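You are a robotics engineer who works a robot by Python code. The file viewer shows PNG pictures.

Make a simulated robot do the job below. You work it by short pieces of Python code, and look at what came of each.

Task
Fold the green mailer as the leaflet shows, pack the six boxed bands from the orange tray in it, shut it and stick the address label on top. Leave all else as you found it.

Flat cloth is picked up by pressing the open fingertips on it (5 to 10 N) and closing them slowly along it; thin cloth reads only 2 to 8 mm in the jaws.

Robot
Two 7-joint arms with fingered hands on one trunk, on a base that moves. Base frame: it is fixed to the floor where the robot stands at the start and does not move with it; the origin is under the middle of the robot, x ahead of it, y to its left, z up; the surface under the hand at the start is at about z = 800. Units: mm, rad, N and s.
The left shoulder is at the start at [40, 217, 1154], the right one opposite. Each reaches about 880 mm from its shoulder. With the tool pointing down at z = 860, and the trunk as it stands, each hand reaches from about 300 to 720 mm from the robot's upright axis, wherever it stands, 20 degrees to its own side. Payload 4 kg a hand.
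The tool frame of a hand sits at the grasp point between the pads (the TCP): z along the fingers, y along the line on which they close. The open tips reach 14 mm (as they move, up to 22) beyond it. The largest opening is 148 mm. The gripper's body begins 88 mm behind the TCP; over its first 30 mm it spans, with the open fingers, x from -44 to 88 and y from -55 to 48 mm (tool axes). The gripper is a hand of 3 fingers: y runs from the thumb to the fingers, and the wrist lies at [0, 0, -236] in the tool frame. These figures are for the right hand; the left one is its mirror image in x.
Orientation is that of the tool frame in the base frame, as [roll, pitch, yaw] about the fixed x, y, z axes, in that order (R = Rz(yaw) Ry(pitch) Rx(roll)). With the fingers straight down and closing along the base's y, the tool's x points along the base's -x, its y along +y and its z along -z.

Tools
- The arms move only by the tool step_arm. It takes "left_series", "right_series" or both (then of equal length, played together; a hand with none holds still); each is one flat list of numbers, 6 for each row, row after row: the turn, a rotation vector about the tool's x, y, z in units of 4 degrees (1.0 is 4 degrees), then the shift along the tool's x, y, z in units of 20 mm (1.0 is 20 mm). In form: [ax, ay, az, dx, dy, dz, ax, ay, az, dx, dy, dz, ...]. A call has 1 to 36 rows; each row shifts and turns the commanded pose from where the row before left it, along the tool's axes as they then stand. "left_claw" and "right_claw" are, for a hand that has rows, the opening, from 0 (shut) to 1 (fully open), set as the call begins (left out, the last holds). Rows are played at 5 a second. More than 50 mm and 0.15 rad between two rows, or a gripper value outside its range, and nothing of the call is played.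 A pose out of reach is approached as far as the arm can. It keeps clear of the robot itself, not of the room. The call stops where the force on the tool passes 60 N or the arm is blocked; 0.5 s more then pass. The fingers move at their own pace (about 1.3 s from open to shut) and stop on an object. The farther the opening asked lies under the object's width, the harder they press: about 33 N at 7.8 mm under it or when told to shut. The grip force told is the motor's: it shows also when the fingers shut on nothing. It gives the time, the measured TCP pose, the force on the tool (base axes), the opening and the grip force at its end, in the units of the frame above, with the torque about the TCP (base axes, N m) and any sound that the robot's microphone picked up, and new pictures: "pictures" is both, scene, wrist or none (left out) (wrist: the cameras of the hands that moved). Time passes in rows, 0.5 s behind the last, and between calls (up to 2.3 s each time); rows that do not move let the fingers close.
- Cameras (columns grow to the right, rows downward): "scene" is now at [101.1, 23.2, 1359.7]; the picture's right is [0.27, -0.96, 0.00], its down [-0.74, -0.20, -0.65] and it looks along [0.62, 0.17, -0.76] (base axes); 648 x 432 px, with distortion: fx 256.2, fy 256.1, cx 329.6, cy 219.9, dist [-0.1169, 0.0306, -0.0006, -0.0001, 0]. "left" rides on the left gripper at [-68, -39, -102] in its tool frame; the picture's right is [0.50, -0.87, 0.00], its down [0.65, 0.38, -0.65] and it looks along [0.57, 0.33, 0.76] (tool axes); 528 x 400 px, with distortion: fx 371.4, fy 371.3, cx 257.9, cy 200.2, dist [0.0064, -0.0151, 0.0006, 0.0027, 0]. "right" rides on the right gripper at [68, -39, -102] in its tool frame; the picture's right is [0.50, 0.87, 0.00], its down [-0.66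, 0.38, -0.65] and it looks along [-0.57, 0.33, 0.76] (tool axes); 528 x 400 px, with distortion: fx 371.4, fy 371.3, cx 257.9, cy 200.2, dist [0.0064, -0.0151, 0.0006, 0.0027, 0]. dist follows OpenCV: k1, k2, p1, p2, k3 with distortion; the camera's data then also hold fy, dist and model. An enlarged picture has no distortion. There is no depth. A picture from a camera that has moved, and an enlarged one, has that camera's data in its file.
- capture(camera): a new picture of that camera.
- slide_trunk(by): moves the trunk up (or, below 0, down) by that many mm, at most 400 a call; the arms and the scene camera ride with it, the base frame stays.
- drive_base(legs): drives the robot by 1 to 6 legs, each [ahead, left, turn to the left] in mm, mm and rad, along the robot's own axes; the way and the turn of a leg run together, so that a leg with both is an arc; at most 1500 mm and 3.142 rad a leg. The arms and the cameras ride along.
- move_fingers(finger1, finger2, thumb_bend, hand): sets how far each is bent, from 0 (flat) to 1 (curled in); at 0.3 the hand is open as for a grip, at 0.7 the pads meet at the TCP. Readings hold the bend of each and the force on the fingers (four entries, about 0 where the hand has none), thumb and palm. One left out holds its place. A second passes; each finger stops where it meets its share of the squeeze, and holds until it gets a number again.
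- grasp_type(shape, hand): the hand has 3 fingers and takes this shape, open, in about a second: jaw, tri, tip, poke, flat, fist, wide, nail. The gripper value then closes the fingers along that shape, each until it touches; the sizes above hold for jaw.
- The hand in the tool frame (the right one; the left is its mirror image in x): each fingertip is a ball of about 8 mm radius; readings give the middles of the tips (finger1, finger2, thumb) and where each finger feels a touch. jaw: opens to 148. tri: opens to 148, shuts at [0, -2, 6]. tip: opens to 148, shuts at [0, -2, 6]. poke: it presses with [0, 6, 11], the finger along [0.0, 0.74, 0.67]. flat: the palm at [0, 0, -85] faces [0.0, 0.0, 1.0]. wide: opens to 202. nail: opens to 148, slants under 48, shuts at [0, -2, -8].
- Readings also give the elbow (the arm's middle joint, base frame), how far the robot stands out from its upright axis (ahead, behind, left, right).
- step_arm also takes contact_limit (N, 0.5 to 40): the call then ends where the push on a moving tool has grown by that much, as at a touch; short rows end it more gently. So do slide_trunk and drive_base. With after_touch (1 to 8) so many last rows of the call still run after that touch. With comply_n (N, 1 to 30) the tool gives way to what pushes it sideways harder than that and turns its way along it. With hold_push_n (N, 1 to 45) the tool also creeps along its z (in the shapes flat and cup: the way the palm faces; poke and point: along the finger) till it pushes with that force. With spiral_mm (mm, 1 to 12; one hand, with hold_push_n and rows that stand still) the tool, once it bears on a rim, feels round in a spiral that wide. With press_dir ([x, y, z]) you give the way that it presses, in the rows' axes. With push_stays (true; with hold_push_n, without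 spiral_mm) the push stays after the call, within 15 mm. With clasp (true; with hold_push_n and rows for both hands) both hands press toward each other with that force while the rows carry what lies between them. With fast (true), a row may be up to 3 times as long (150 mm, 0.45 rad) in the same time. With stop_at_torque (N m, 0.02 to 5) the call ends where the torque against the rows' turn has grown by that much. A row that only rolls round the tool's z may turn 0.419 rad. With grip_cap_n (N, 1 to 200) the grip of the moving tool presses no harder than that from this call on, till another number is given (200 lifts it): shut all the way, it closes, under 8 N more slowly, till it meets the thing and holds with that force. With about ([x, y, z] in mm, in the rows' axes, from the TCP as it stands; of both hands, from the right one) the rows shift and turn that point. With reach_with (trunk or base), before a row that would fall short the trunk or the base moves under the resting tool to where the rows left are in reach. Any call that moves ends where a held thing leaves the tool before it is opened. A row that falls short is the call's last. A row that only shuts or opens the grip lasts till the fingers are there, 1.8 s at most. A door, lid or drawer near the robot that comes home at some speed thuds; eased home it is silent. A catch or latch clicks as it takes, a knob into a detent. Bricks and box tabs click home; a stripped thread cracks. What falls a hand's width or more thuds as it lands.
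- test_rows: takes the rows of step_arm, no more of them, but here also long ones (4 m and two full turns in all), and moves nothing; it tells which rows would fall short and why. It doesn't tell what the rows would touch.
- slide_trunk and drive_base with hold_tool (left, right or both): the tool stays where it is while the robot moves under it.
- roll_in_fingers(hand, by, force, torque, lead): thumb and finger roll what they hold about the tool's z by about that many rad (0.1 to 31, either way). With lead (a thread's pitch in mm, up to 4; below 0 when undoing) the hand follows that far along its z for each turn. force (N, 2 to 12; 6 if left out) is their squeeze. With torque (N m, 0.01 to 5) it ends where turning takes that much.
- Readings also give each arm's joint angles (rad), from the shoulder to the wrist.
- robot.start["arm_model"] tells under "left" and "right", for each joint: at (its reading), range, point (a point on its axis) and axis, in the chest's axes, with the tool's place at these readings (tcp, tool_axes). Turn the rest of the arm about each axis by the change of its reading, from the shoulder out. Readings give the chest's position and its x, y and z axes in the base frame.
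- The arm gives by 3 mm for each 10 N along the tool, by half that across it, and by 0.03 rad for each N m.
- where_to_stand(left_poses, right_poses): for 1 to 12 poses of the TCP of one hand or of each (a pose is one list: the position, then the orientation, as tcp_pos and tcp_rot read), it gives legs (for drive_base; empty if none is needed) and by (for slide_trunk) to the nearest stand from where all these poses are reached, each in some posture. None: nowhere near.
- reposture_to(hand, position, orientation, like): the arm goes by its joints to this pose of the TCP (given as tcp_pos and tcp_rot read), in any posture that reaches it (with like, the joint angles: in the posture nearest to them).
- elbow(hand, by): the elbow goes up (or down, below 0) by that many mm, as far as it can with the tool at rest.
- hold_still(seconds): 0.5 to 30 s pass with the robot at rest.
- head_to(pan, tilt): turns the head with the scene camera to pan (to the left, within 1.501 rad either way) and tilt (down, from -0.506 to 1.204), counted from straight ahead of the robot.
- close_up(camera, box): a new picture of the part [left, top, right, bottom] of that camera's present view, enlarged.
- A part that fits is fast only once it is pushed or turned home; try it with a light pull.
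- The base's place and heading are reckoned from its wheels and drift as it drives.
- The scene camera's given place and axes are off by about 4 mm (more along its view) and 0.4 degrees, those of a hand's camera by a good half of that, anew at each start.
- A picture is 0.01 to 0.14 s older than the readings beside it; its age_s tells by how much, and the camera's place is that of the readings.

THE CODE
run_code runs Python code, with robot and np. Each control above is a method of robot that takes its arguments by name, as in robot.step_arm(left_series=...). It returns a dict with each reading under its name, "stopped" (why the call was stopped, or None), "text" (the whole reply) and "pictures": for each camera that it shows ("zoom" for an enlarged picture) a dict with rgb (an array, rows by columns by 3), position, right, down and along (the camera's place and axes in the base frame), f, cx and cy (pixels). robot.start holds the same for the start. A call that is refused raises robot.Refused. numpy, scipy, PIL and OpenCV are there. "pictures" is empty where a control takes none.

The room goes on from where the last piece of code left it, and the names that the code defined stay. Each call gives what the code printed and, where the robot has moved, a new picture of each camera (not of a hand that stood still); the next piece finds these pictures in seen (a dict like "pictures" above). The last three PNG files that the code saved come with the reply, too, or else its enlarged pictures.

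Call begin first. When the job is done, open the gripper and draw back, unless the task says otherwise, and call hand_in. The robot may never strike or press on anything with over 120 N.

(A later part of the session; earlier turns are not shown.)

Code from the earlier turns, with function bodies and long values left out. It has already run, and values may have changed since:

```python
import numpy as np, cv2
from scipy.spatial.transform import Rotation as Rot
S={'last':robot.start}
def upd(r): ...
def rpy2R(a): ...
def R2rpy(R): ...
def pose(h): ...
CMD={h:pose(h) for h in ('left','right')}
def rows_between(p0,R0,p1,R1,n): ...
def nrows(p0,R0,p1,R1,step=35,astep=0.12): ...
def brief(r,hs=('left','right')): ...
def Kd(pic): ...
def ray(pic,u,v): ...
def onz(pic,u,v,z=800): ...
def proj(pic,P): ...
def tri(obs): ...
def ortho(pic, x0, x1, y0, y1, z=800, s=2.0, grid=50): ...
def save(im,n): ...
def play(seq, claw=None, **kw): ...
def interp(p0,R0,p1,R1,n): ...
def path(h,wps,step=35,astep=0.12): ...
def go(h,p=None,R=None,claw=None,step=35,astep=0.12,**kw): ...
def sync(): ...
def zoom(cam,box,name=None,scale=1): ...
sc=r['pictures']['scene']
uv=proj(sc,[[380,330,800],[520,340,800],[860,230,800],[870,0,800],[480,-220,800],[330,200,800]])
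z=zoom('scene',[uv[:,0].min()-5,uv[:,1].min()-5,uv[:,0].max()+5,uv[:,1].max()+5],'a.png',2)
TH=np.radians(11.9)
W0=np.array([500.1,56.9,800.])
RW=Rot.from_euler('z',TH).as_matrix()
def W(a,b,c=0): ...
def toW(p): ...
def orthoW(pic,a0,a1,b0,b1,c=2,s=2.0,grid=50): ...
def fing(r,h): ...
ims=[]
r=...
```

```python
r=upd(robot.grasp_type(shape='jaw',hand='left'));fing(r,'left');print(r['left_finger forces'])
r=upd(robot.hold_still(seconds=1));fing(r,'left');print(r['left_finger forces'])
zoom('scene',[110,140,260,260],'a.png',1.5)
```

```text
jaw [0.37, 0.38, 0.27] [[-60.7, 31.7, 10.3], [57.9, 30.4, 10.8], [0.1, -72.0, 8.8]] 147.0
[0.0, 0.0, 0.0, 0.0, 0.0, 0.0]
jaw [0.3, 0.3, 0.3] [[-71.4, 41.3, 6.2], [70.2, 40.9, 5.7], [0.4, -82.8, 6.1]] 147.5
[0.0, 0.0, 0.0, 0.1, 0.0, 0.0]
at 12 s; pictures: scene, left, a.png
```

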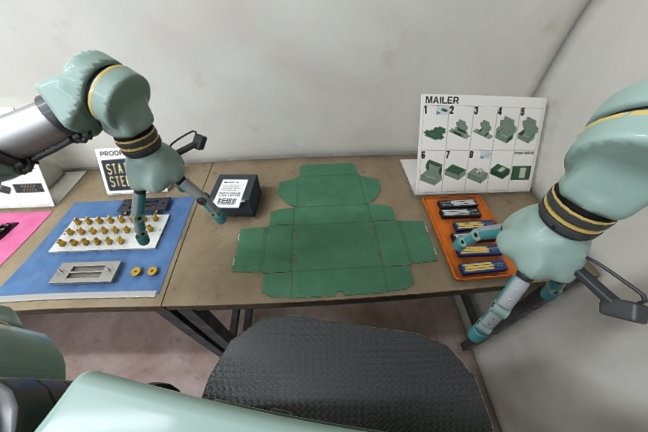

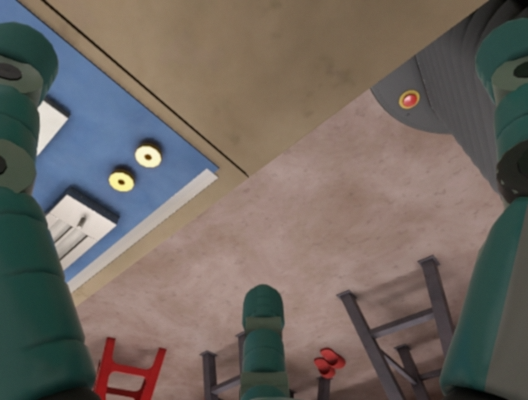

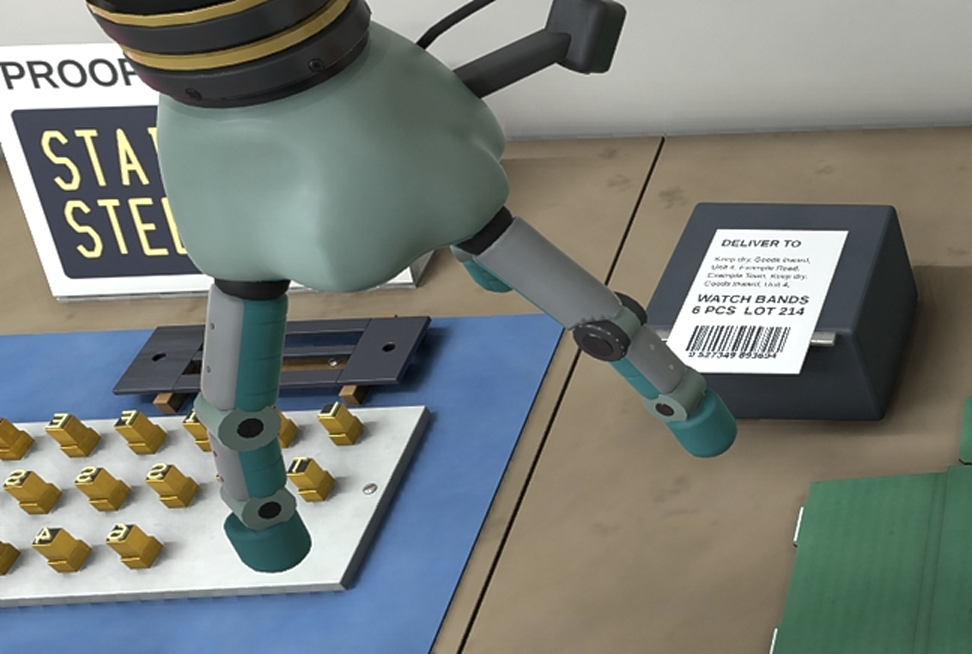

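```python
def wait(h,n=5,claw=None,**kw):
    return play({h:[CMD[h]]*n},{h:claw},**kw)
ims=[]
for sh in ['jaw','nail']:
    r=upd(robot.grasp_type(shape=sh,hand='left'))
    for c in [0.8,0.6,0.45,0.3,0.2,0.1,0.0]:
        r=wait('left',4,c);print(c,end=' ');fing(r,'left')
        if c in (0.2,0.0):
            ims.append(zoom('scene',[120,160,210,232])['rgb'])
    r=wait('left',7,1.0)
save(np.vstack([np.hstack(ims[:2]),np.hstack(ims[2:])]),'a.png')
r=wait('left',7,0.25)
zoom('left',[100,50,430,300],'b.png',2)
```

```text
0.8 jaw [0.38, 0.38, 0.38] [[-58.0, 34.3, 6.2], [58.3, 33.2, 5.9], [0.1, -67.2, 5.6]] 118.9
0.6 jaw [0.46, 0.46, 0.46] [[-45.2, 26.5, 6.4], [45.6, 25.8, 6.1], [0.2, -51.8, 5.7]] 88.7
0.45 jaw [0.52, 0.52, 0.52] [[-36.3, 20.4, 5.7], [35.8, 20.0, 6.0], [-0.4, -40.7, 5.8]] 65.8
0.3 jaw [0.58, 0.58, 0.58] [[-27.0, 15.0, 5.7], [25.8, 15.8, 5.7], [0.2, -29.8, 6.3]] 43.8
0.2 jaw [0.62, 0.62, 0.63] [[-20.0, 12.1, 5.8], [18.8, 10.6, 6.1], [-0.2, -22.8, 6.2]] 28.7
0.1 jaw [0.66, 0.66, 0.66] [[-13.1, 7.8, 5.9], [13.4, 7.8, 6.2], [-0.4, -15.6, 6.0]] 14.9
0.0 jaw [0.71, 0.71, 0.7] [[-4.6, 2.5, 5.9], [5.4, 2.0, 5.8], [-0.4, -4.9, 5.3]] 0.1
0.8 nail [0.38, 0.38, 0.39] [[-57.6, 32.8, 6.0], [58.3, 33.3, 6.1], [0.3, -67.3, 5.0]] 116.8
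0.6 nail [0.46, 0.46, 0.46] [[-45.4, 25.9, 5.6], [45.7, 25.4, 6.1], [-0.6, -51.4, 5.6]] 88.3
0.45 nail [0.53, 0.53, 0.47] [[-36.3, 20.8, 2.5], [35.9, 20.5, 2.8], [0.0, -42.0, 2.2]] 66.4
0.3 nail [0.62, 0.62, 0.51] [[-26.1, 15.3, -8.0], [26.6, 14.8, -8.5], [0.3, -31.3, -8.6]] 46.5
0.2 nail [0.67, 0.67, 0.55] [[-18.7, 11.7, -7.7], [18.8, 10.7, -7.8], [-0.3, -22.3, -8.4]] 28.6
0.1 nail [0.72, 0.72, 0.59] [[-13.2, 7.0, -9.2], [13.0, 6.3, -8.7], [0.7, -15.5, -7.9]] 15.2
0.0 nail [0.75, 0.75, 0.83] [[-4.8, 4.4, -8.8], [5.2, 2.9, -9.8], [-0.2, -5.0, -8.3]] 0.0
at 46 s; pictures: scene, left, a.png, b.png
```

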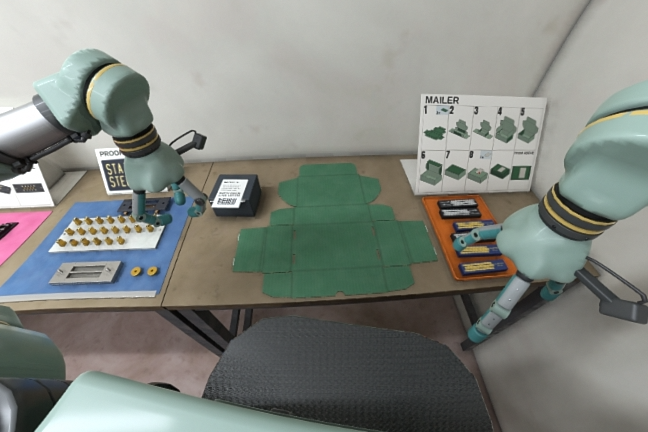

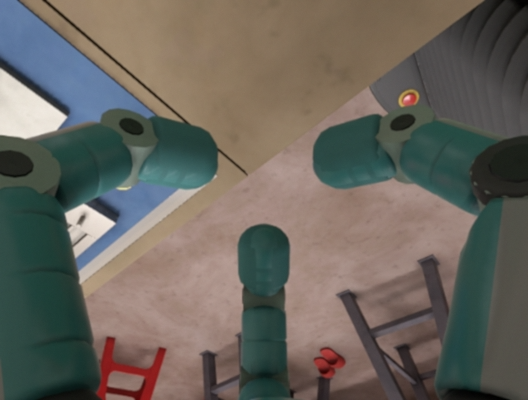

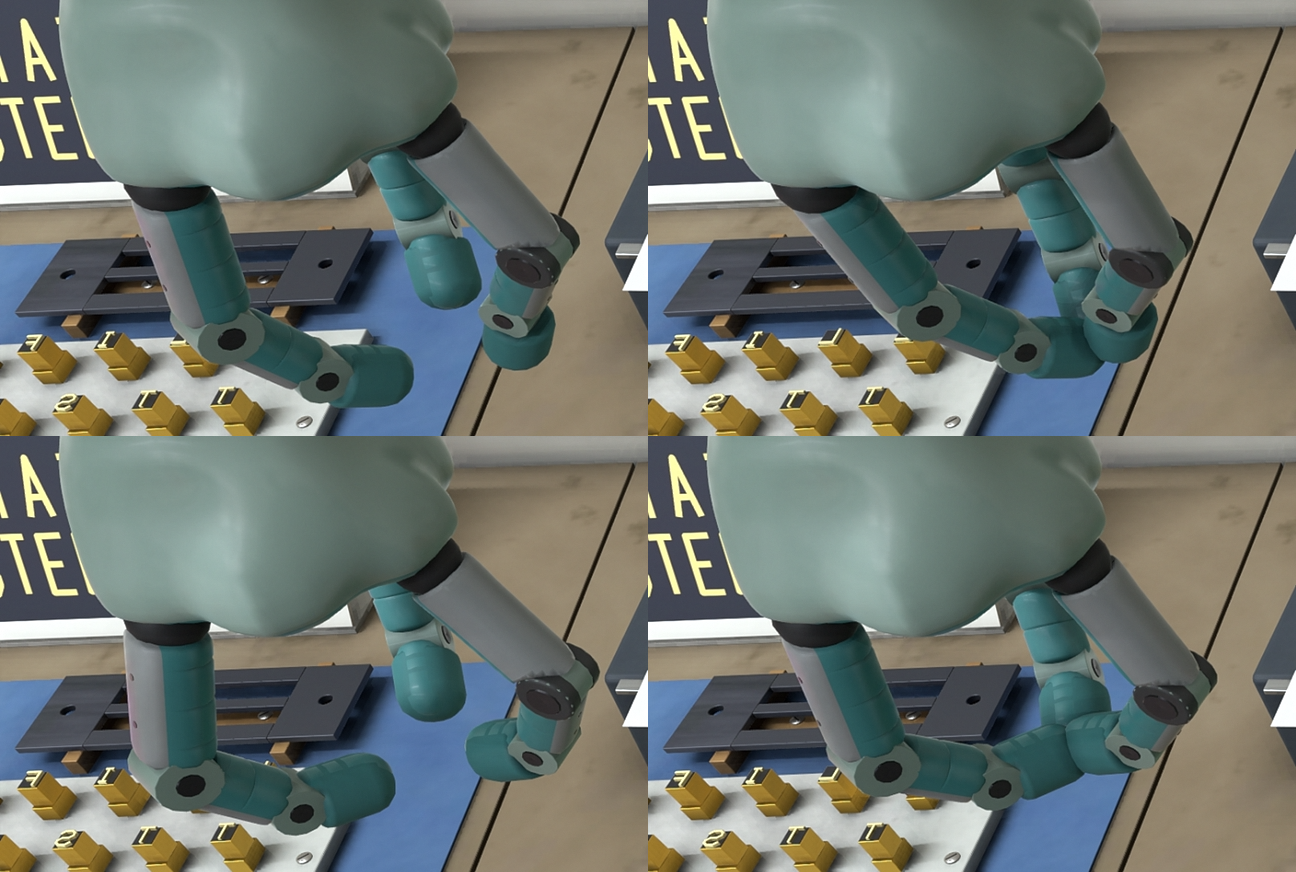

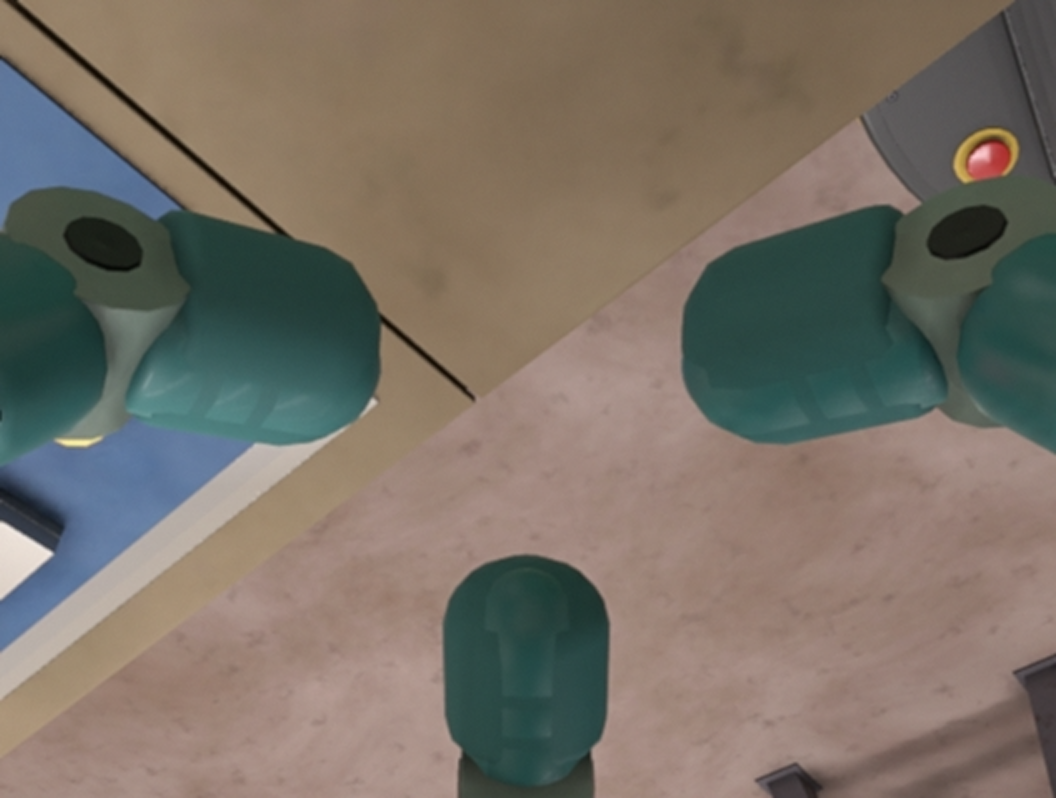

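```python
r=wait('left',7,1.0)
r=upd(robot.grasp_type(shape='jaw',hand='left'))
def mf(h,f1=None,f2=None,th=None):
    kw={k:v for k,v in dict(finger1=f1,finger2=f2,thumb_bend=th).items() if v is not None}
    return upd(robot.move_fingers(hand=h,**kw))
ims=[]
for b in [0.0,0.1,0.2,0.3,0.4,0.5,0.6,0.7,0.8,0.9,1.0]:
    r=mf('left',b,0.3,0.3); r=upd(robot.hold_still(seconds=0.5));print(b,end=' ');fing(r,'left')
    if b in (0.0,0.2,0.8,1.0): ims.append(zoom('scene',[105,150,225,250])['rgb'])
save(np.vstack([np.hstack(ims[:2]),np.hstack(ims[2:])]),'a.png')
r=mf('left',0.3,0.3,0.3);r=upd(robot.hold_still(seconds=1))
for b in [0.0,0.15,0.5,0.85,1.0]:
    r=mf('left',0.3,0.3,b); r=upd(robot.hold_still(seconds=0.5));print(b,end=' ');fing(r,'left')
r=mf('left',0.3,0.3,0.3);r=upd(robot.hold_still(seconds=1))
print(r['text'])
```

```text
0.0 fingers [0.04, 0.3, 0.15] [[-96.7, 55.0, -11.6], [71.2, 41.0, 5.9], [-0.3, -82.5, 6.2]] 153.5
0.1 fingers [0.09, 0.3, 0.16] [[-90.9, 51.9, -8.7], [71.2, 41.0, 5.9], [-0.3, -82.5, 6.2]] 148.4
0.2 fingers [0.2, 0.3, 0.24] [[-81.1, 47.5, -1.0], [71.2, 41.0, 5.9], [-0.3, -82.5, 6.2]] 137.7
0.3 fingers [0.29, 0.3, 0.25] [[-71.9, 40.7, 6.8], [71.2, 41.0, 5.9], [-0.3, -82.5, 6.2]] 127.4
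0.4 fingers [0.4, 0.3, 0.31] [[-54.6, 30.1, 5.5], [71.2, 41.0, 5.9], [-0.3, -82.5, 6.2]] 111.5
0.5 fingers [0.5, 0.3, 0.31] [[-38.9, 22.4, 5.8], [71.2, 41.0, 5.9], [-0.3, -82.5, 6.2]] 96.9
0.6 fingers [0.6, 0.3, 0.32] [[-23.1, 13.0, 5.7], [71.2, 41.0, 5.9], [-0.3, -82.5, 6.2]] 83.1
0.7 fingers [0.7, 0.3, 0.31] [[-7.6, 3.9, 5.9], [71.2, 41.0, 5.9], [0.1, -83.4, 5.9]] 73.8
0.8 fingers [0.8, 0.3, 0.3] [[6.7, -4.1, -8.3], [71.2, 41.0, 5.9], [-0.3, -85.0, 6.2]] 68.2
0.9 fingers [0.9, 0.3, 0.3] [[15.0, -9.0, -27.1], [71.2, 41.0, 5.9], [-0.3, -85.0, 6.2]] 69.2
1.0 fingers [1.0, 0.3, 0.31] [[17.8, -11.4, -45.2], [71.2, 41.0, 5.9], [-0.1, -82.1, 5.8]] 74.7
0.0 fingers [0.3, 0.3, 0.0] [[-70.5, 40.0, 6.0], [71.2, 41.0, 5.9], [-1.2, -111.8, -14.9]] 154.6
0.15 fingers [0.3, 0.3, 0.1] [[-70.5, 40.0, 6.0], [71.2, 41.0, 5.9], [0.0, -99.1, -3.7]] 142.1
0.5 fingers [0.3, 0.3, 0.39] [[-70.5, 40.0, 6.0], [71.2, 41.0, 5.9], [0.5, -48.5, 6.4]] 98.8
0.85 fingers [0.3, 0.3, 0.85] [[-70.5, 40.0, 6.0], [71.2, 41.0, 5.9], [0.0, 15.4, -13.4]] 62.9
1.0 fingers [0.3, 0.3, 1.0] [[-70.5, 40.0, 6.0], [71.2, 41.0, 5.9], [0.3, 27.9, -39.8]] 70.6
t: 79.5
left_tcp_pos: [384.7, 351.0, 1003.8]
left_tcp_rot: [-3.139, -0.001, -3.141]
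left_ft_force: [0.6, 0.2, -0.2]
left_mean force: [0.03, -0.04, -0.14]
left_wrist_torque: [0.0, 0.01, 0.0]
left_grip_width: 126.8
left_finger_force: 0.1
left_shape: fingers
left_bend: [0.3, 0.3, 0.31]
left_finger forces: [0.0, 0.0, 0.1, 0.0, 0.0, 0.0]
left_fingertips: [[-70.5, 40.0, 6.0], [71.2, 41.0, 5.9], [0.0, -82.0, 6.2]]
left_joint angles: [1.621, 1.21, -1.319, 2.114, -2.229, 2.285, -1.473]
left_elbow: [198.1, 546.5, 1171.7]
right_tcp_pos: [298.3, -202.3, 1030.4]
right_tcp_rot: [3.141, -0.003, 3.139]
right_ft_force: [-0.3, 0.0, 0.6]
right_mean force: [0.01, 0.08, 0.15]
right_wrist_torque: [-0.01, 0.01, -0.02]
right_grip_width: 147.9
right_finger_force: 0.1
right_shape: jaw
right_bend: [0.3, 0.3, 0.3]
right_finger forces: [0.0, 0.1, 0.0, 0.0, 0.0, 0.1]
right_fingertips: [[70.9, 41.9, 5.8], [-71.0, 41.1, 5.5], [0.6, -82.3, 6.2]]
right_joint angles: [1.78, 0.871, -1.307, 2.478, -1.885, 2.126, 2.498]
right_elbow: [292.2, -475.1, 1213.0]
trunk travel left (down, up): [-325.0, 181.0]
robot x, y, heading: [-0.7, -3.7, -0.003]
stands out: [479.0, 276.0, 620.0, 547.0]
chest position: [4.0, 1.0, 1152.8]
chest axes: [[1.0, 0.0, -0.0035], [0.0, 1.0, -0.0006], [0.0035, 0.0006, 1.0]]
head pan, tilt: [0.148, 0.852]
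at 79 s; pictures: scene, left, a.png
```

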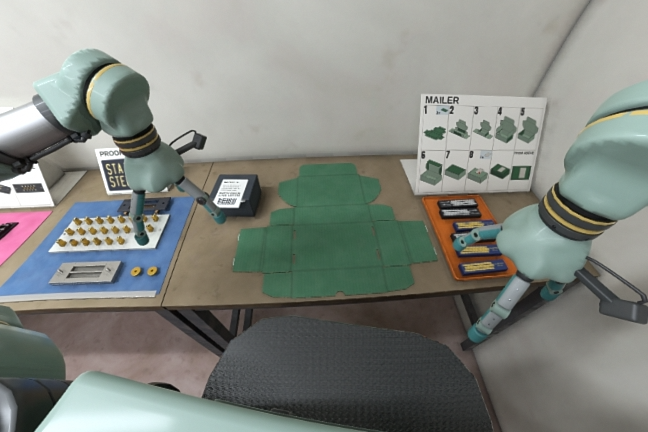

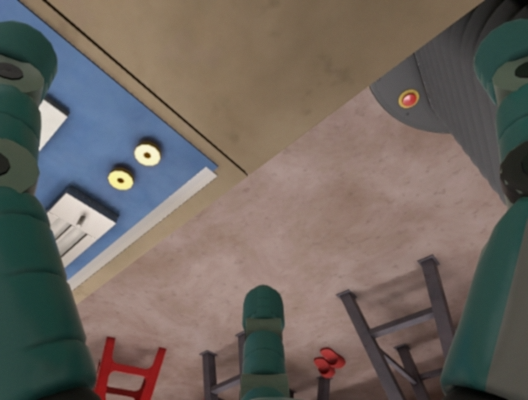

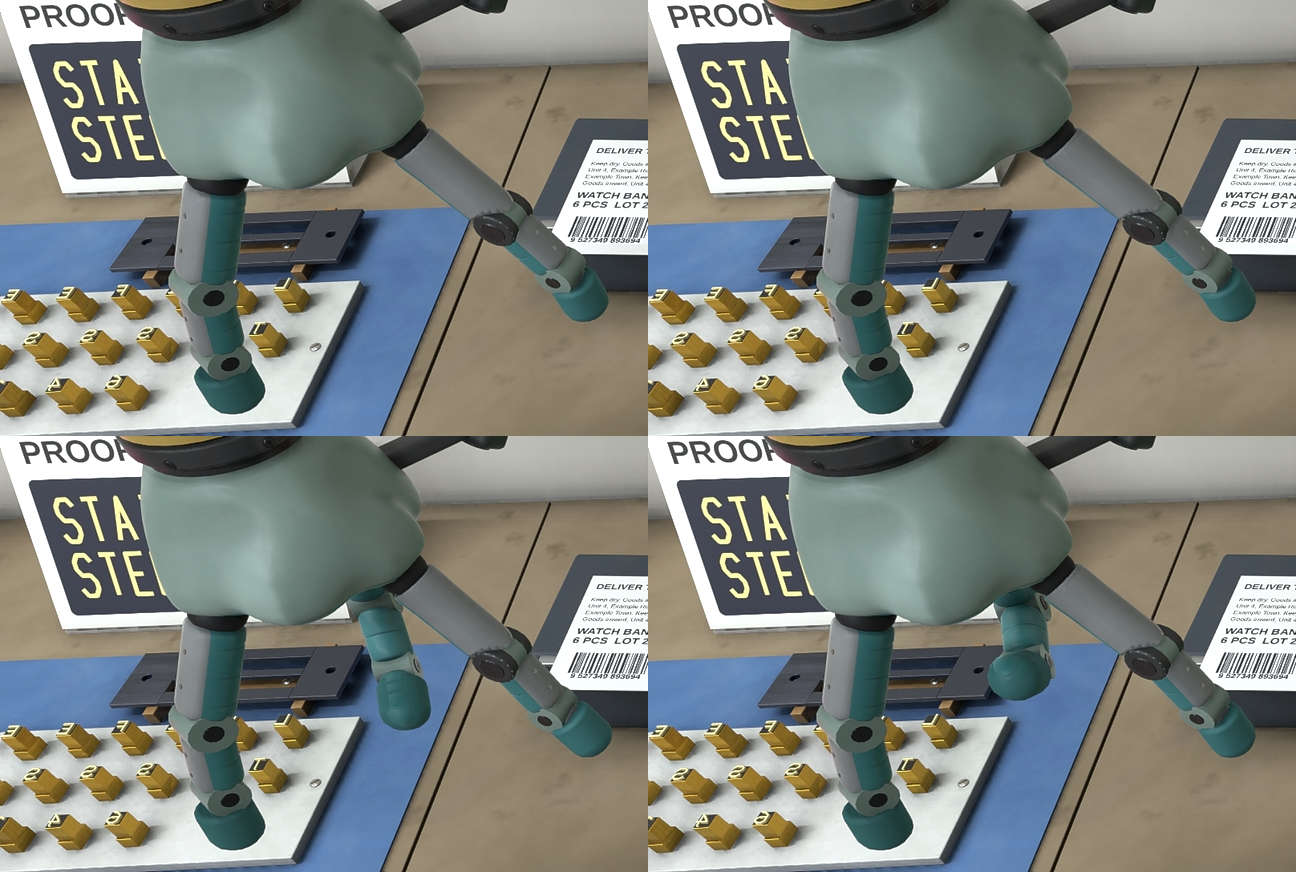

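```python
r=upd(robot.grasp_type(shape='jaw',hand='left'))
r=upd(robot.drive_base(legs=[[0,0,0.211],[0,-30,0]]))
print(r['text']);sync()
r=upd(robot.head_to(pan=0.0,tilt=0.9))
```

```text
t: 82.6
left_tcp_pos: [309.7, 392.1, 1005.4]
left_tcp_rot: [3.142, -0.002, -2.933]
left_ft_force: [0.3, 0.2, 0.0]
left_wrist_torque: [0.03, -0.01, -0.01]
left_grip_width: 147.0
left_finger_force: 0.0
left_shape: jaw
left_bend: [0.3, 0.3, 0.31]
left_finger forces: [0.1, 0.1, 0.0, 0.1, 0.0, 0.0]
left_fingertips: [[-70.5, 40.0, 6.0], [71.2, 41.0, 5.9], [0.0, -82.0, 6.2]]
left_joint angles: [1.621, 1.208, -1.319, 2.114, -2.229, 2.285, -1.473]
left_elbow: [84.2, 548.6, 1168.1]
right_tcp_pos: [340.1, -167.5, 1030.4]
right_tcp_rot: [3.14, -0.003, -2.936]
right_ft_force: [-0.3, -0.4, 0.3]
right_wrist_torque: [-0.03, 0.01, 0.01]
right_grip_width: 147.9
right_finger_force: 0.0
right_shape: jaw
right_bend: [0.3, 0.3, 0.3]
right_finger forces: [0.0, 0.1, 0.0, 0.1, 0.0, 0.1]
right_fingertips: [[70.9, 41.9, 5.8], [-71.0, 41.1, 5.5], [0.6, -82.3, 6.2]]
right_joint angles: [1.778, 0.873, -1.309, 2.478, -1.885, 2.126, 2.498]
right_elbow: [389.8, -435.5, 1212.9]
trunk travel left (down, up): [-325.0, 181.0]
robot x, y, heading: [8.0, -29.3, 0.211]
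stands out: [479.0, 276.0, 618.0, 549.0]
chest position: [10.2, -30.4, 1152.5]
chest axes: [[0.9781, 0.2081, -0.0035], [-0.2081, 0.9781, 0.0013], [0.0037, -0.0005, 1.0]]
head pan, tilt: [0.148, 0.852]
at 84 s; pictures: scene, right, left
```

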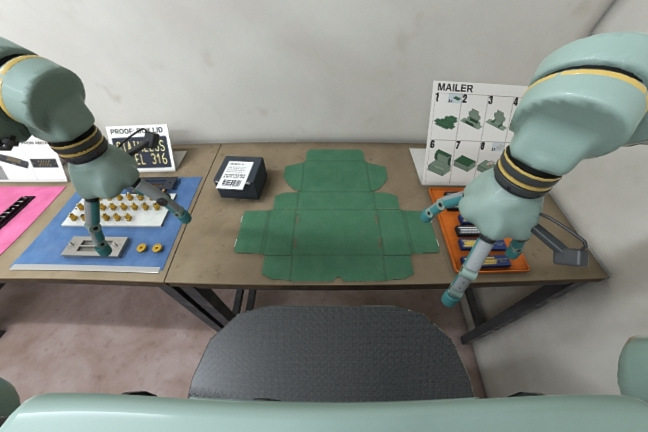

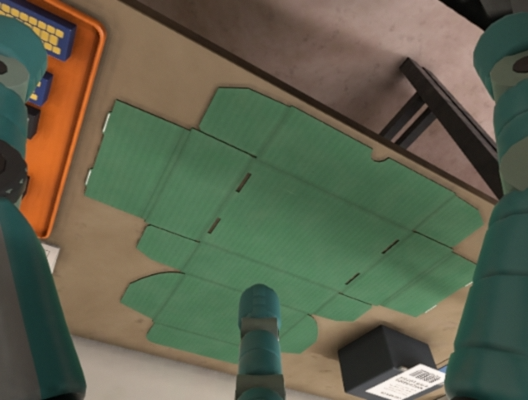

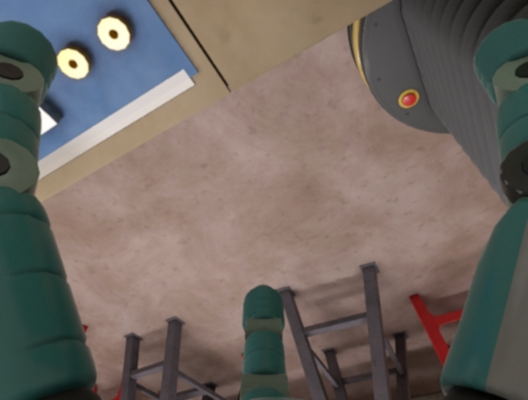

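```python
def nrm(v): v=np.array(v,float); return v/np.linalg.norm(v)
def az(d,el=0): d=np.radians(d);el=np.radians(el); return np.array([np.cos(d)*np.cos(el),np.sin(d)*np.cos(el),np.sin(el)])
def ori(th_az,tilt=0,tilt_az=0):
    # W-frame orientation: thumb at azimuth th_az with the tool down; then tool z is tilted by tilt toward azimuth tilt_az
    y=-az(th_az);z=np.array([0,0,-1.]);R=np.c_[np.cross(y,z),y,z]
    ax=np.cross(z,az(tilt_az))
    return Rot.from_rotvec(ax*np.radians(tilt)).as_matrix()@R
def poseW(h): p,R=pose(h); return toW(p),RW.T@R
def cmdW(h): p,R=CMD[h]; return toW(p),RW.T@R
def tipsW(h):
    p,R=poseW(h); return p+np.array(S['last'][h+'_fingertips'])@R.T
def st(r=None,hs=('left','right')):
    r=r or S['last']
    for h in hs:
        p,R=poseW(h)
        F=np.array(r.get(h+'_mean force',r[h+'_ft_force']))@RW
        print(h[0].upper(),'tcp',p,'z',np.round(R[:,2],2).tolist(),'F',F,'w',r[h+'_grip_width'],'ff',r[h+'_finger forces'][:2]+r[h+'_finger forces'][4:],'tips',np.round(tipsW(h),1).tolist(),'err %.1f'%np.linalg.norm(CMD[h][0]-pose(h)[0]))
    if r.get('stopped'): print('STOPPED',r['stopped'])
    for l in r['text'].split('\n'):
        if any(k in l.lower() for k in ('sound','heard','click','thud','short','touch')): print('  >',l)
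def pathW(h,wps,step=35,astep=0.12):
    return path(h,[(None if w[0] is None else W(*w[0]),None if w[1] is None else RW@w[1])+tuple(w[2:]) for w in wps],step,astep)
def mv(h,wps,claw=None,step=35,astep=0.12,q=False,**kw):
    r=play({h:pathW(h,wps,step,astep)},{h:claw},**kw)
    if not q or r.get('stopped'): st(r,[h])
    return r
def mv2(L,Rr,cl=None,cr=None,step=35,astep=0.12,**kw):
    r=play({'left':pathW('left',L,step,astep),'right':pathW('right',Rr,step,astep)},{'left':cl,'right':cr},**kw);st(r);return r
def testW(**hw):
    args={}
    for h,wps in hw.items():
        p,R=CMD[h];rows=[]
        for w in wps:
            pn=W(*w[0]) if w[0] is not None else p;Rn=RW@w[1] if w[1] is not None else R
            rows.append(np.r_[Rot.from_matrix(R.T@Rn).as_rotvec()/np.radians(4), R.T@(pn-p)/20]);p,R=pn,Rn
        args[h+'_series']=[float(x) for x in np.ravel(rows)]
    t=robot.test_rows(**args)['text'];print('\n'.join(l for l in t.split('\n') if 'fingertips at' not in l));return t
def projW(pic,P): return proj(pic,[W(*p) for p in np.atleast_2d(P)])
def zoomW(P,half=150,name=None,cam='scene',scale=2):
    pic=robot.capture(camera=cam)['pictures'][cam]
    u,v=projW(pic,P)[0];d=np.linalg.norm(W(*P)-pic['position']);w=half/d*pic['f'];H,Wd=pic['rgb'].shape[:2];hh=w*H/Wd
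    u=np.clip(u,w,Wd-w);v=np.clip(v,hh,H-hh)
    return zoom(cam,[u-w,v-hh,u+w,v+hh],name,scale)
st()
z=zoomW((40,0,0),330)
save(orthoW(z,-170,370,-290,290,2,2.2),'o.png')
rc=seen['right']
save(orthoW(rc,-170,370,-290,290,2,2.2),'o2.png')
```

```text
L tcp [-117.9  370.3  204.4] z [-0.0, -0.0, -1.0] F [ 0.7 -0.4  0.2] w 147.0 ff [0.0, 0.1, 0.0, 0.0] tips [[-47.4, 410.3, 198.2], [-189.1, 411.2, 198.6], [-117.8, 288.3, 198.3]] err 3.2
R tcp [-203.  -182.7  231.2] z [-0.0, -0.0, -1.0] F [-0.6  0.2  0.3] w 147.9 ff [0.0, 0.0, 0.1, 0.0] tips [[-273.9, -140.8, 225.6], [-132.0, -141.6, 225.5], [-203.7, -265.0, 225.0]] err 4.0
at 84 s; pictures: o.png, o2.png
```

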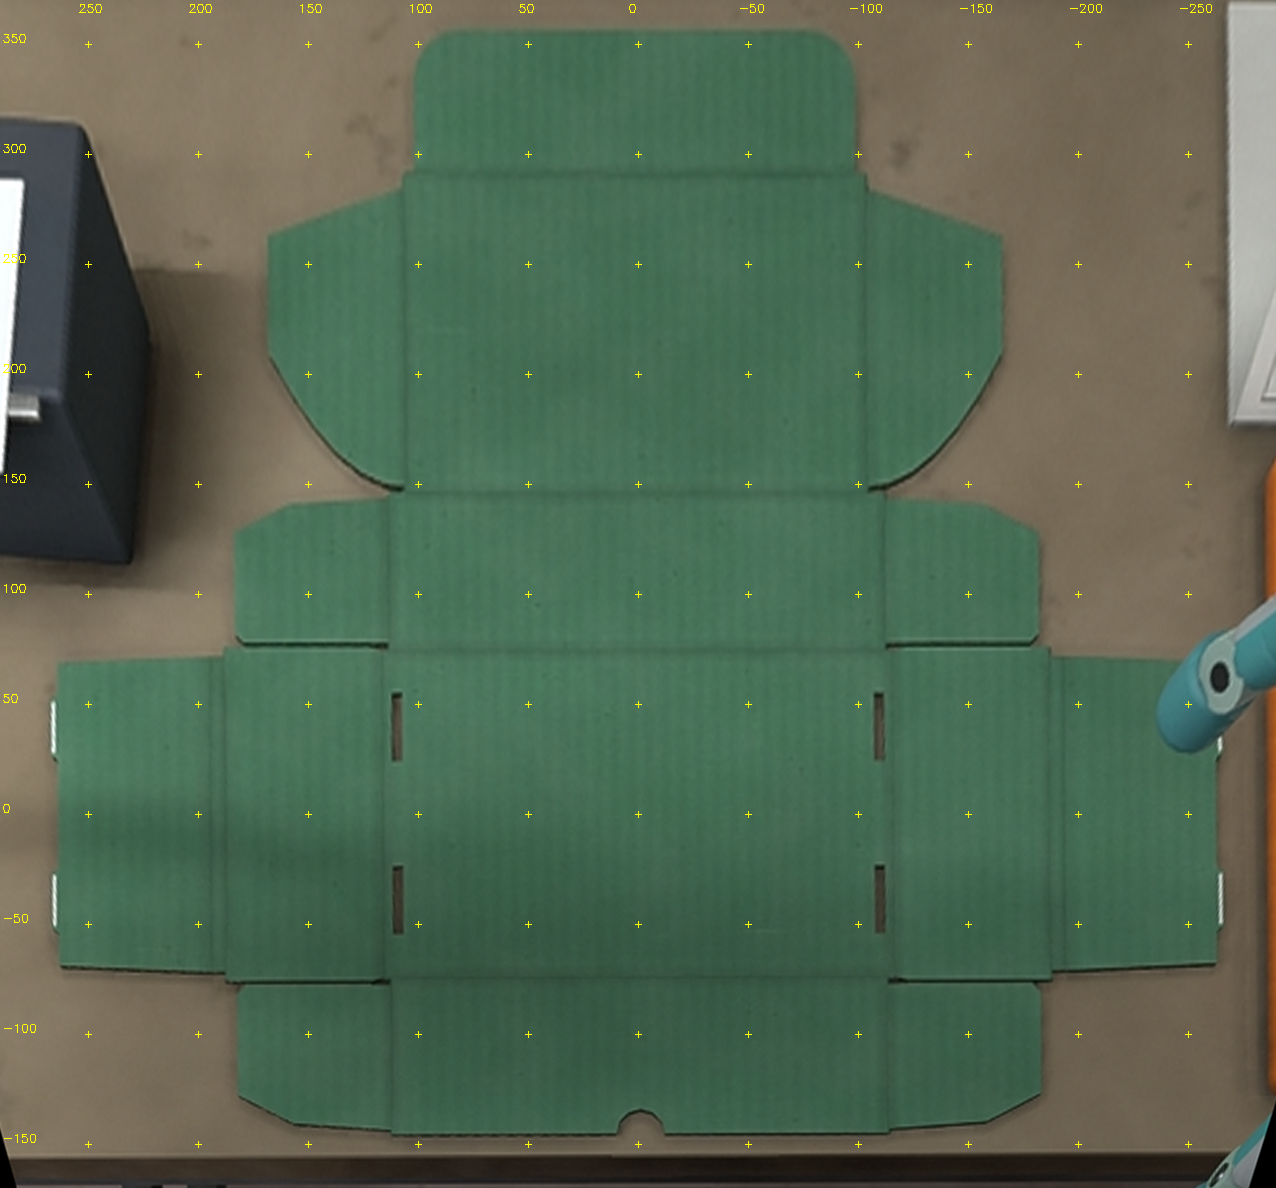

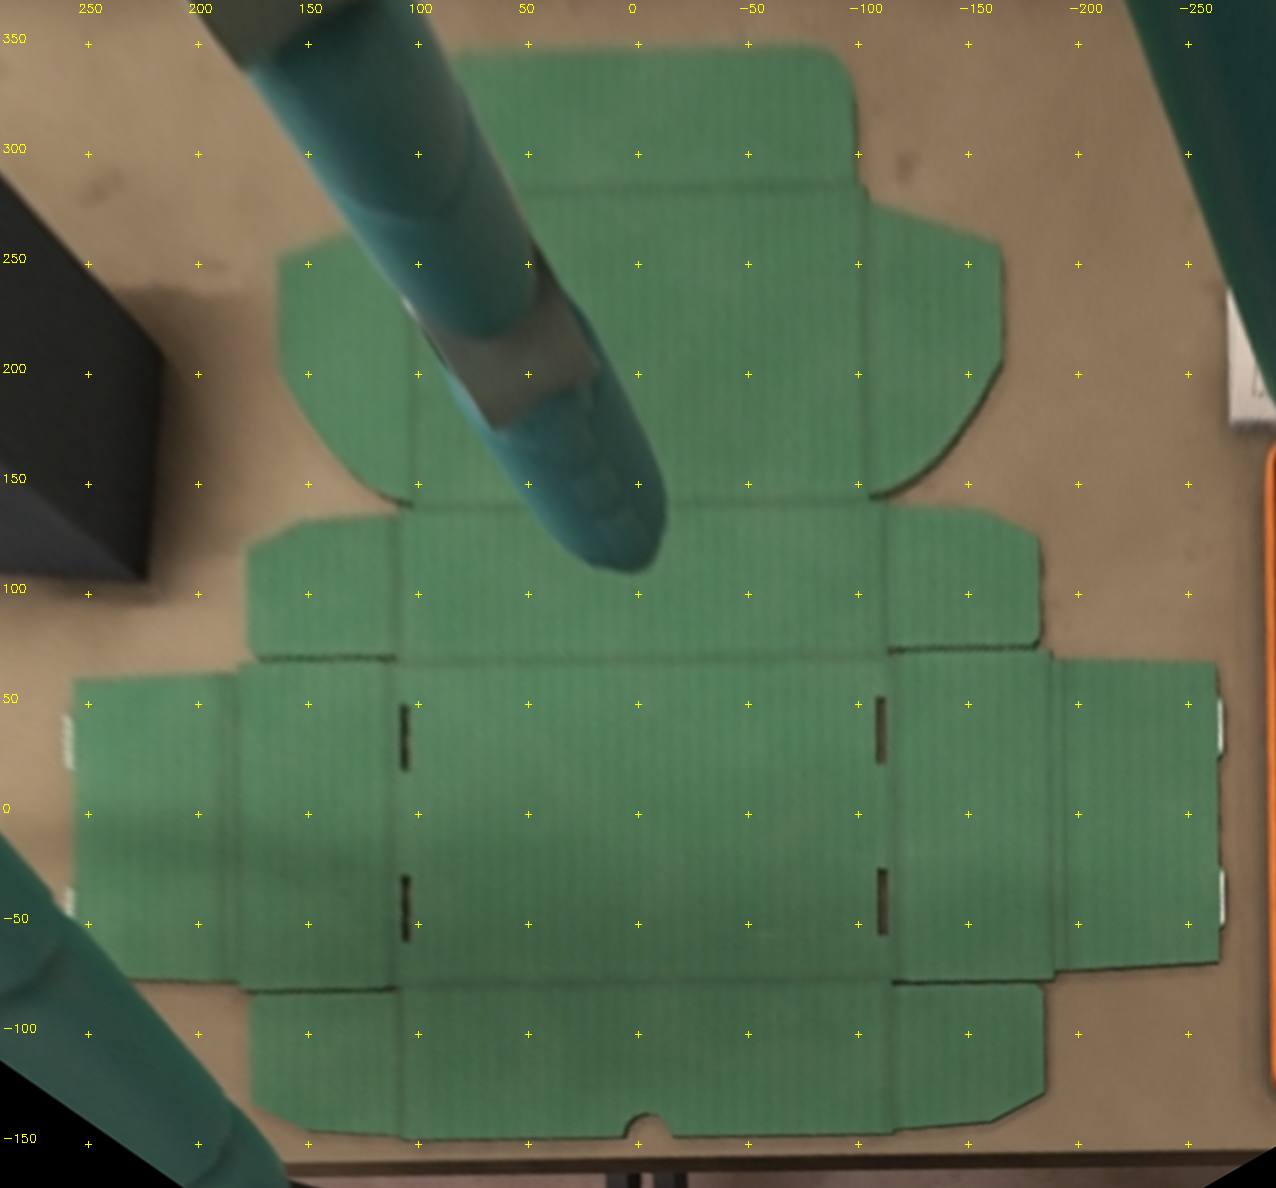

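```python
r=upd(robot.hold_still(seconds=0.5));sync()
testW(left=[((20,50,150),ori(0)),((20,50,20),None)])
r=mv('left',[((20,50,150),ori(0)),((20,50,40),None)],claw=0.45)
print(r['left_joint angles'],toW(r['left_elbow']))
sync()
r=mv('left',[((20,50,5),None,10)],contact_limit=3)
print(r['text'])
```

```text
every row is in reach
L tcp [20.9 50.1 38.9] z [-0.0, 0.0, -1.0] F [-0.5 -0.3  0.4] w 66.3 ff [0.1, 0.1, 0.0, 0.0] tips [[0.9, 86.5, 32.9], [0.8, 14.7, 32.6], [61.5, 49.3, 33.6]] err 1.4
[1.299, 0.251, -1.388, 1.482, -2.529, 2.037, 0.508] [-113.4  295.8  262.6]
L tcp [20.  49.  17.2] z [-0.0, 0.0, -1.0] F [0.4 0.4 0.8] w 66.7 ff [0.6, 0.5, 0.0, 0.0] tips [[-0.9, 85.1, 11.2], [-1.0, 15.0, 10.6], [60.6, 48.2, 11.8]] err 0.0
STOPPED stopped in row 9 (left hand): the force on the tool changed by as much as was asked; the commanded pose now lies on the row's line, as far along as the tool got
  > left_touch: [[-36.4, 19.8, 14.9], [36.6, 17.3, 15.4], -]
t: 91.2
left_tcp_pos: [509.6, 109.0, 817.2]
left_tcp_rot: [3.137, 0.001, -1.366]
left_ft_force: [0.3, 0.5, 0.8]
left_wrist_torque: [-0.01, 0.03, 0.01]
left_grip_width: 66.7
left_finger_force: 0.1
left_shape: jaw
left_bend: [0.52, 0.52, 0.52]
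left_finger forces: [0.6, 0.5, 0.0, 0.0, 0.0, 0.0]
left_fingertips: [[-36.0, 21.0, 6.1], [34.1, 20.9, 6.7], [0.7, -40.6, 5.2]]
left_touch: [[-36.4, 19.8, 14.9], [36.6, 17.3, 15.4], -]
left_joint angles: [1.288, 0.251, -1.44, 1.464, -2.485, 1.951, 0.55]
left_elbow: [328.9, 321.9, 1057.8]
right_tcp_pos: [340.9, -165.7, 1029.9]
right_tcp_rot: [3.14, -0.003, -2.934]
right_ft_force: [-0.5, 0.5, -0.2]
right_wrist_torque: [0.0, -0.02, 0.0]
right_grip_width: 147.9
right_finger_force: 0.1
right_shape: jaw
right_bend: [0.3, 0.3, 0.3]
right_finger forces: [0.1, 0.0, 0.0, 0.0, 0.0, 0.0]
right_fingertips: [[70.9, 41.9, 5.8], [-71.0, 41.1, 5.5], [0.6, -82.3, 6.2]]
right_joint angles: [1.78, 0.871, -1.306, 2.48, -1.883, 2.128, 2.499]
right_elbow: [390.9, -440.7, 1212.9]
left joints allow a turn about the tool's z of: [3.84, -2.618]
trunk travel left (down, up): [-325.0, 181.0]
robot x, y, heading: [8.0, -29.2, 0.211]
stands out: [598.0, 276.0, 345.0, 549.0]
chest position: [11.7, -29.1, 1154.6]
chest axes: [[0.978, 0.2084, -0.0044], [-0.2084, 0.9781, 0.001], [0.0046, 0.0, 1.0]]
head pan, tilt: [0.0, 0.901]
stopped in row 9 (left hand): the force on the tool changed by as much as was asked; the commanded pose now lies on the row's line, as far along as the tool got
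at 91 s; pictures: scene, left
```

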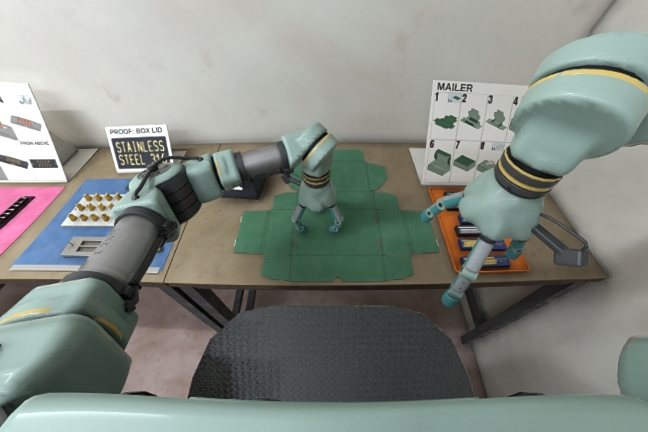

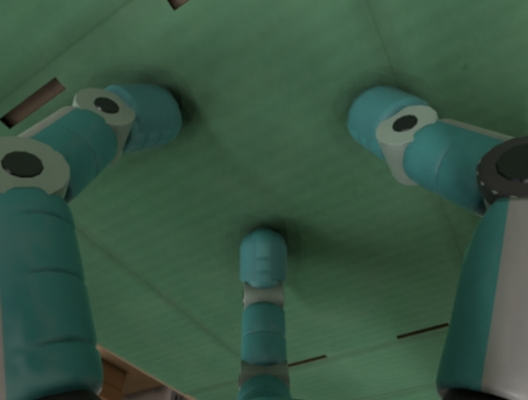

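```python
r=wait('left',8,hold_push_n=8);st(r,['left'])
p,R=cmdW('left')
r=mv('left',[(p+[-30,0,0],None,8),(None,None,2)],hold_push_n=8,push_stays=True)
r=upd(robot.grasp_type(shape='poke',hand='right'));r=upd(robot.hold_still(seconds=1.5));fing(r,'right');st(r)
def link_view(h,name,half=110):
    p,R=poseW(h)
    z=zoomW(p+R@[0,-25,-40],half)
    # ortho onto the tool's y-z plane
    p,R=pose(h);q=dict(z)
    M=np.c_[-R[:,2],R[:,1],R[:,0]]
    q['position']=(np.array(z['position'])-p)@M
    for k in ('right','down','along'): q[k]=np.array(z[k])@M
    im=ortho(q,-30,130,-130,70,0,3,20)
    return im
save(link_view('right',None),'a.png')
```

```text
L tcp [20.3 48.7 17.3] z [-0.01, 0.0, -1.0] F [-0.6  0.9  7.1] w 66.4 ff [4.8, 3.4, 0.0, 0.1] tips [[-0.7, 84.7, 11.4], [-0.8, 14.6, 10.6], [60.8, 47.9, 11.9]] err 0.0
  > left_touch: [[-37.4, 19.6, 15.2], [36.6, 17.4, 14.9], -]
L tcp [-7.5 50.2 17.7] z [-0.0, -0.0, -1.0] F [ 3.2 -0.6  8.6] w 66.8 ff [3.4, 5.3, 0.0, 0.1] tips [[-28.4, 86.3, 11.5], [-28.6, 13.7, 11.7], [33.1, 49.4, 12.4]] err 0.0
  > left_touch: [[-36.6, 19.3, 15.3], [37.6, 20.8, 15.0], -]
poke [0.78, 0.78, 0.9] [[17.7, 9.9, -32.0], [-16.0, 10.5, -32.6], [0.5, 0.7, 5.5]] 0.0
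L tcp [-7.9 48.  16.8] z [-0.0, -0.0, -1.0] F [ 2.2 -0.7  8.6] w 66.9 ff [2.8, 5.1, 0.0, 0.1] tips [[-28.8, 84.0, 10.7], [-29.0, 11.4, 10.8], [32.7, 47.1, 11.5]] err 2.5
R tcp [-202.1 -185.   230.1] z [-0.0, 0.0, -1.0] F [0.4 0.2 0.1] w 0.0 ff [0.1, 0.0, 0.0, 0.0] tips [[-219.7, -175.2, 262.2], [-186.0, -174.6, 262.7], [-202.6, -184.3, 224.6]] err 0.2
  > left_touch: [[-37.2, 19.5, 14.4], [36.8, 20.2, 15.5], -]
at 99 s; pictures: scene, right, left, a.png
```

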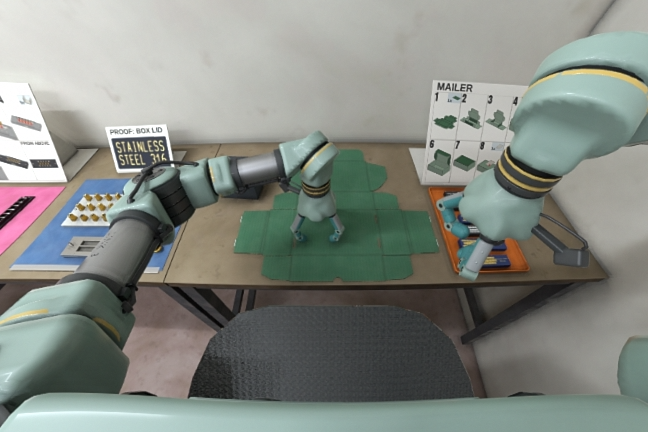

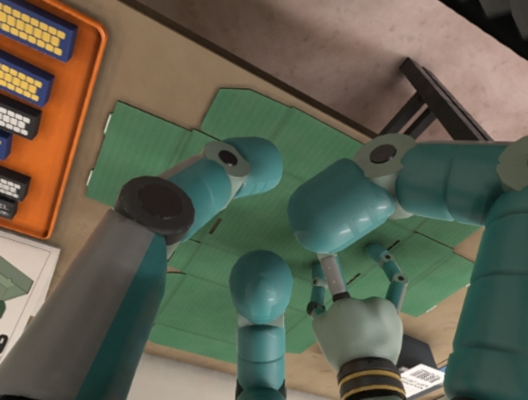

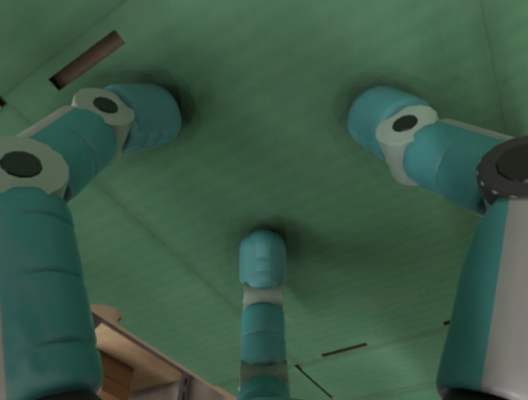

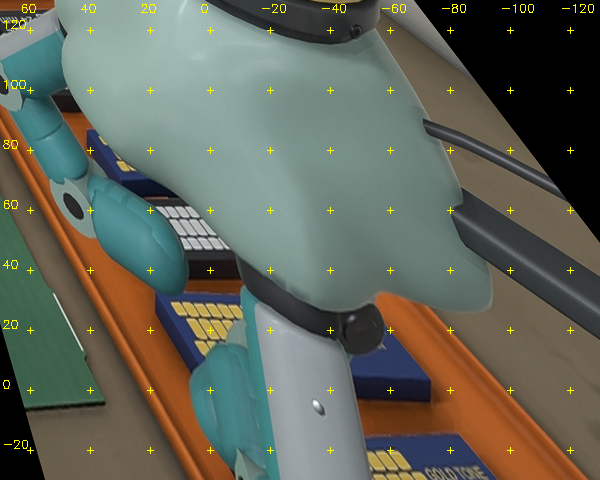

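```python
sync();p,R=cmdW('left')
r=mv('left',[(p+[0,0,15],None,2),((0,30,35),None,3)],q=True)
r=wait('left',4,1.0)
r=mv('left',[((0,30,22),None,2)],q=True)
r=wait('left',10,hold_push_n=8);st(r,['left'])
p,R=cmdW('left')
r=mv('left',[(p+[-30,0,0],None,8),(None,None,2)],hold_push_n=8,push_stays=True)
z=zoomW((40,0,0),330)
save(orthoW(z,-220,370,-290,290,2,1.6),'o.png')
```

```text
L tcp [ 0.  30.7 14.2] z [-0.0, -0.0, -1.0] F [-0.1  0.4  6.7] w 147.4 ff [3.1, 3.0, 2.1, 0.0] tips [[-41.1, 102.1, 8.5], [-41.9, -40.4, 9.0], [81.7, 30.6, 8.3]] err 0.0
  > left_touch: [[-70.6, 40.9, 12.1], [71.1, 41.2, 12.0], [0.3, -82.2, 11.9]]
L tcp [-27.6  31.3  15.7] z [0.0, -0.0, -1.0] F [ 3.5 -0.   8.3] w 148.1 ff [4.7, 2.1, 1.9, 0.1] tips [[-68.9, 102.6, 9.7], [-70.3, -39.8, 9.5], [54.1, 31.4, 10.1]] err 0.0
  > left_touch: [[-72.4, 42.0, 11.8], [72.1, 42.1, 11.8], [0.5, -82.1, 12.0]]
at 108 s; pictures: scene, left, o.png
```

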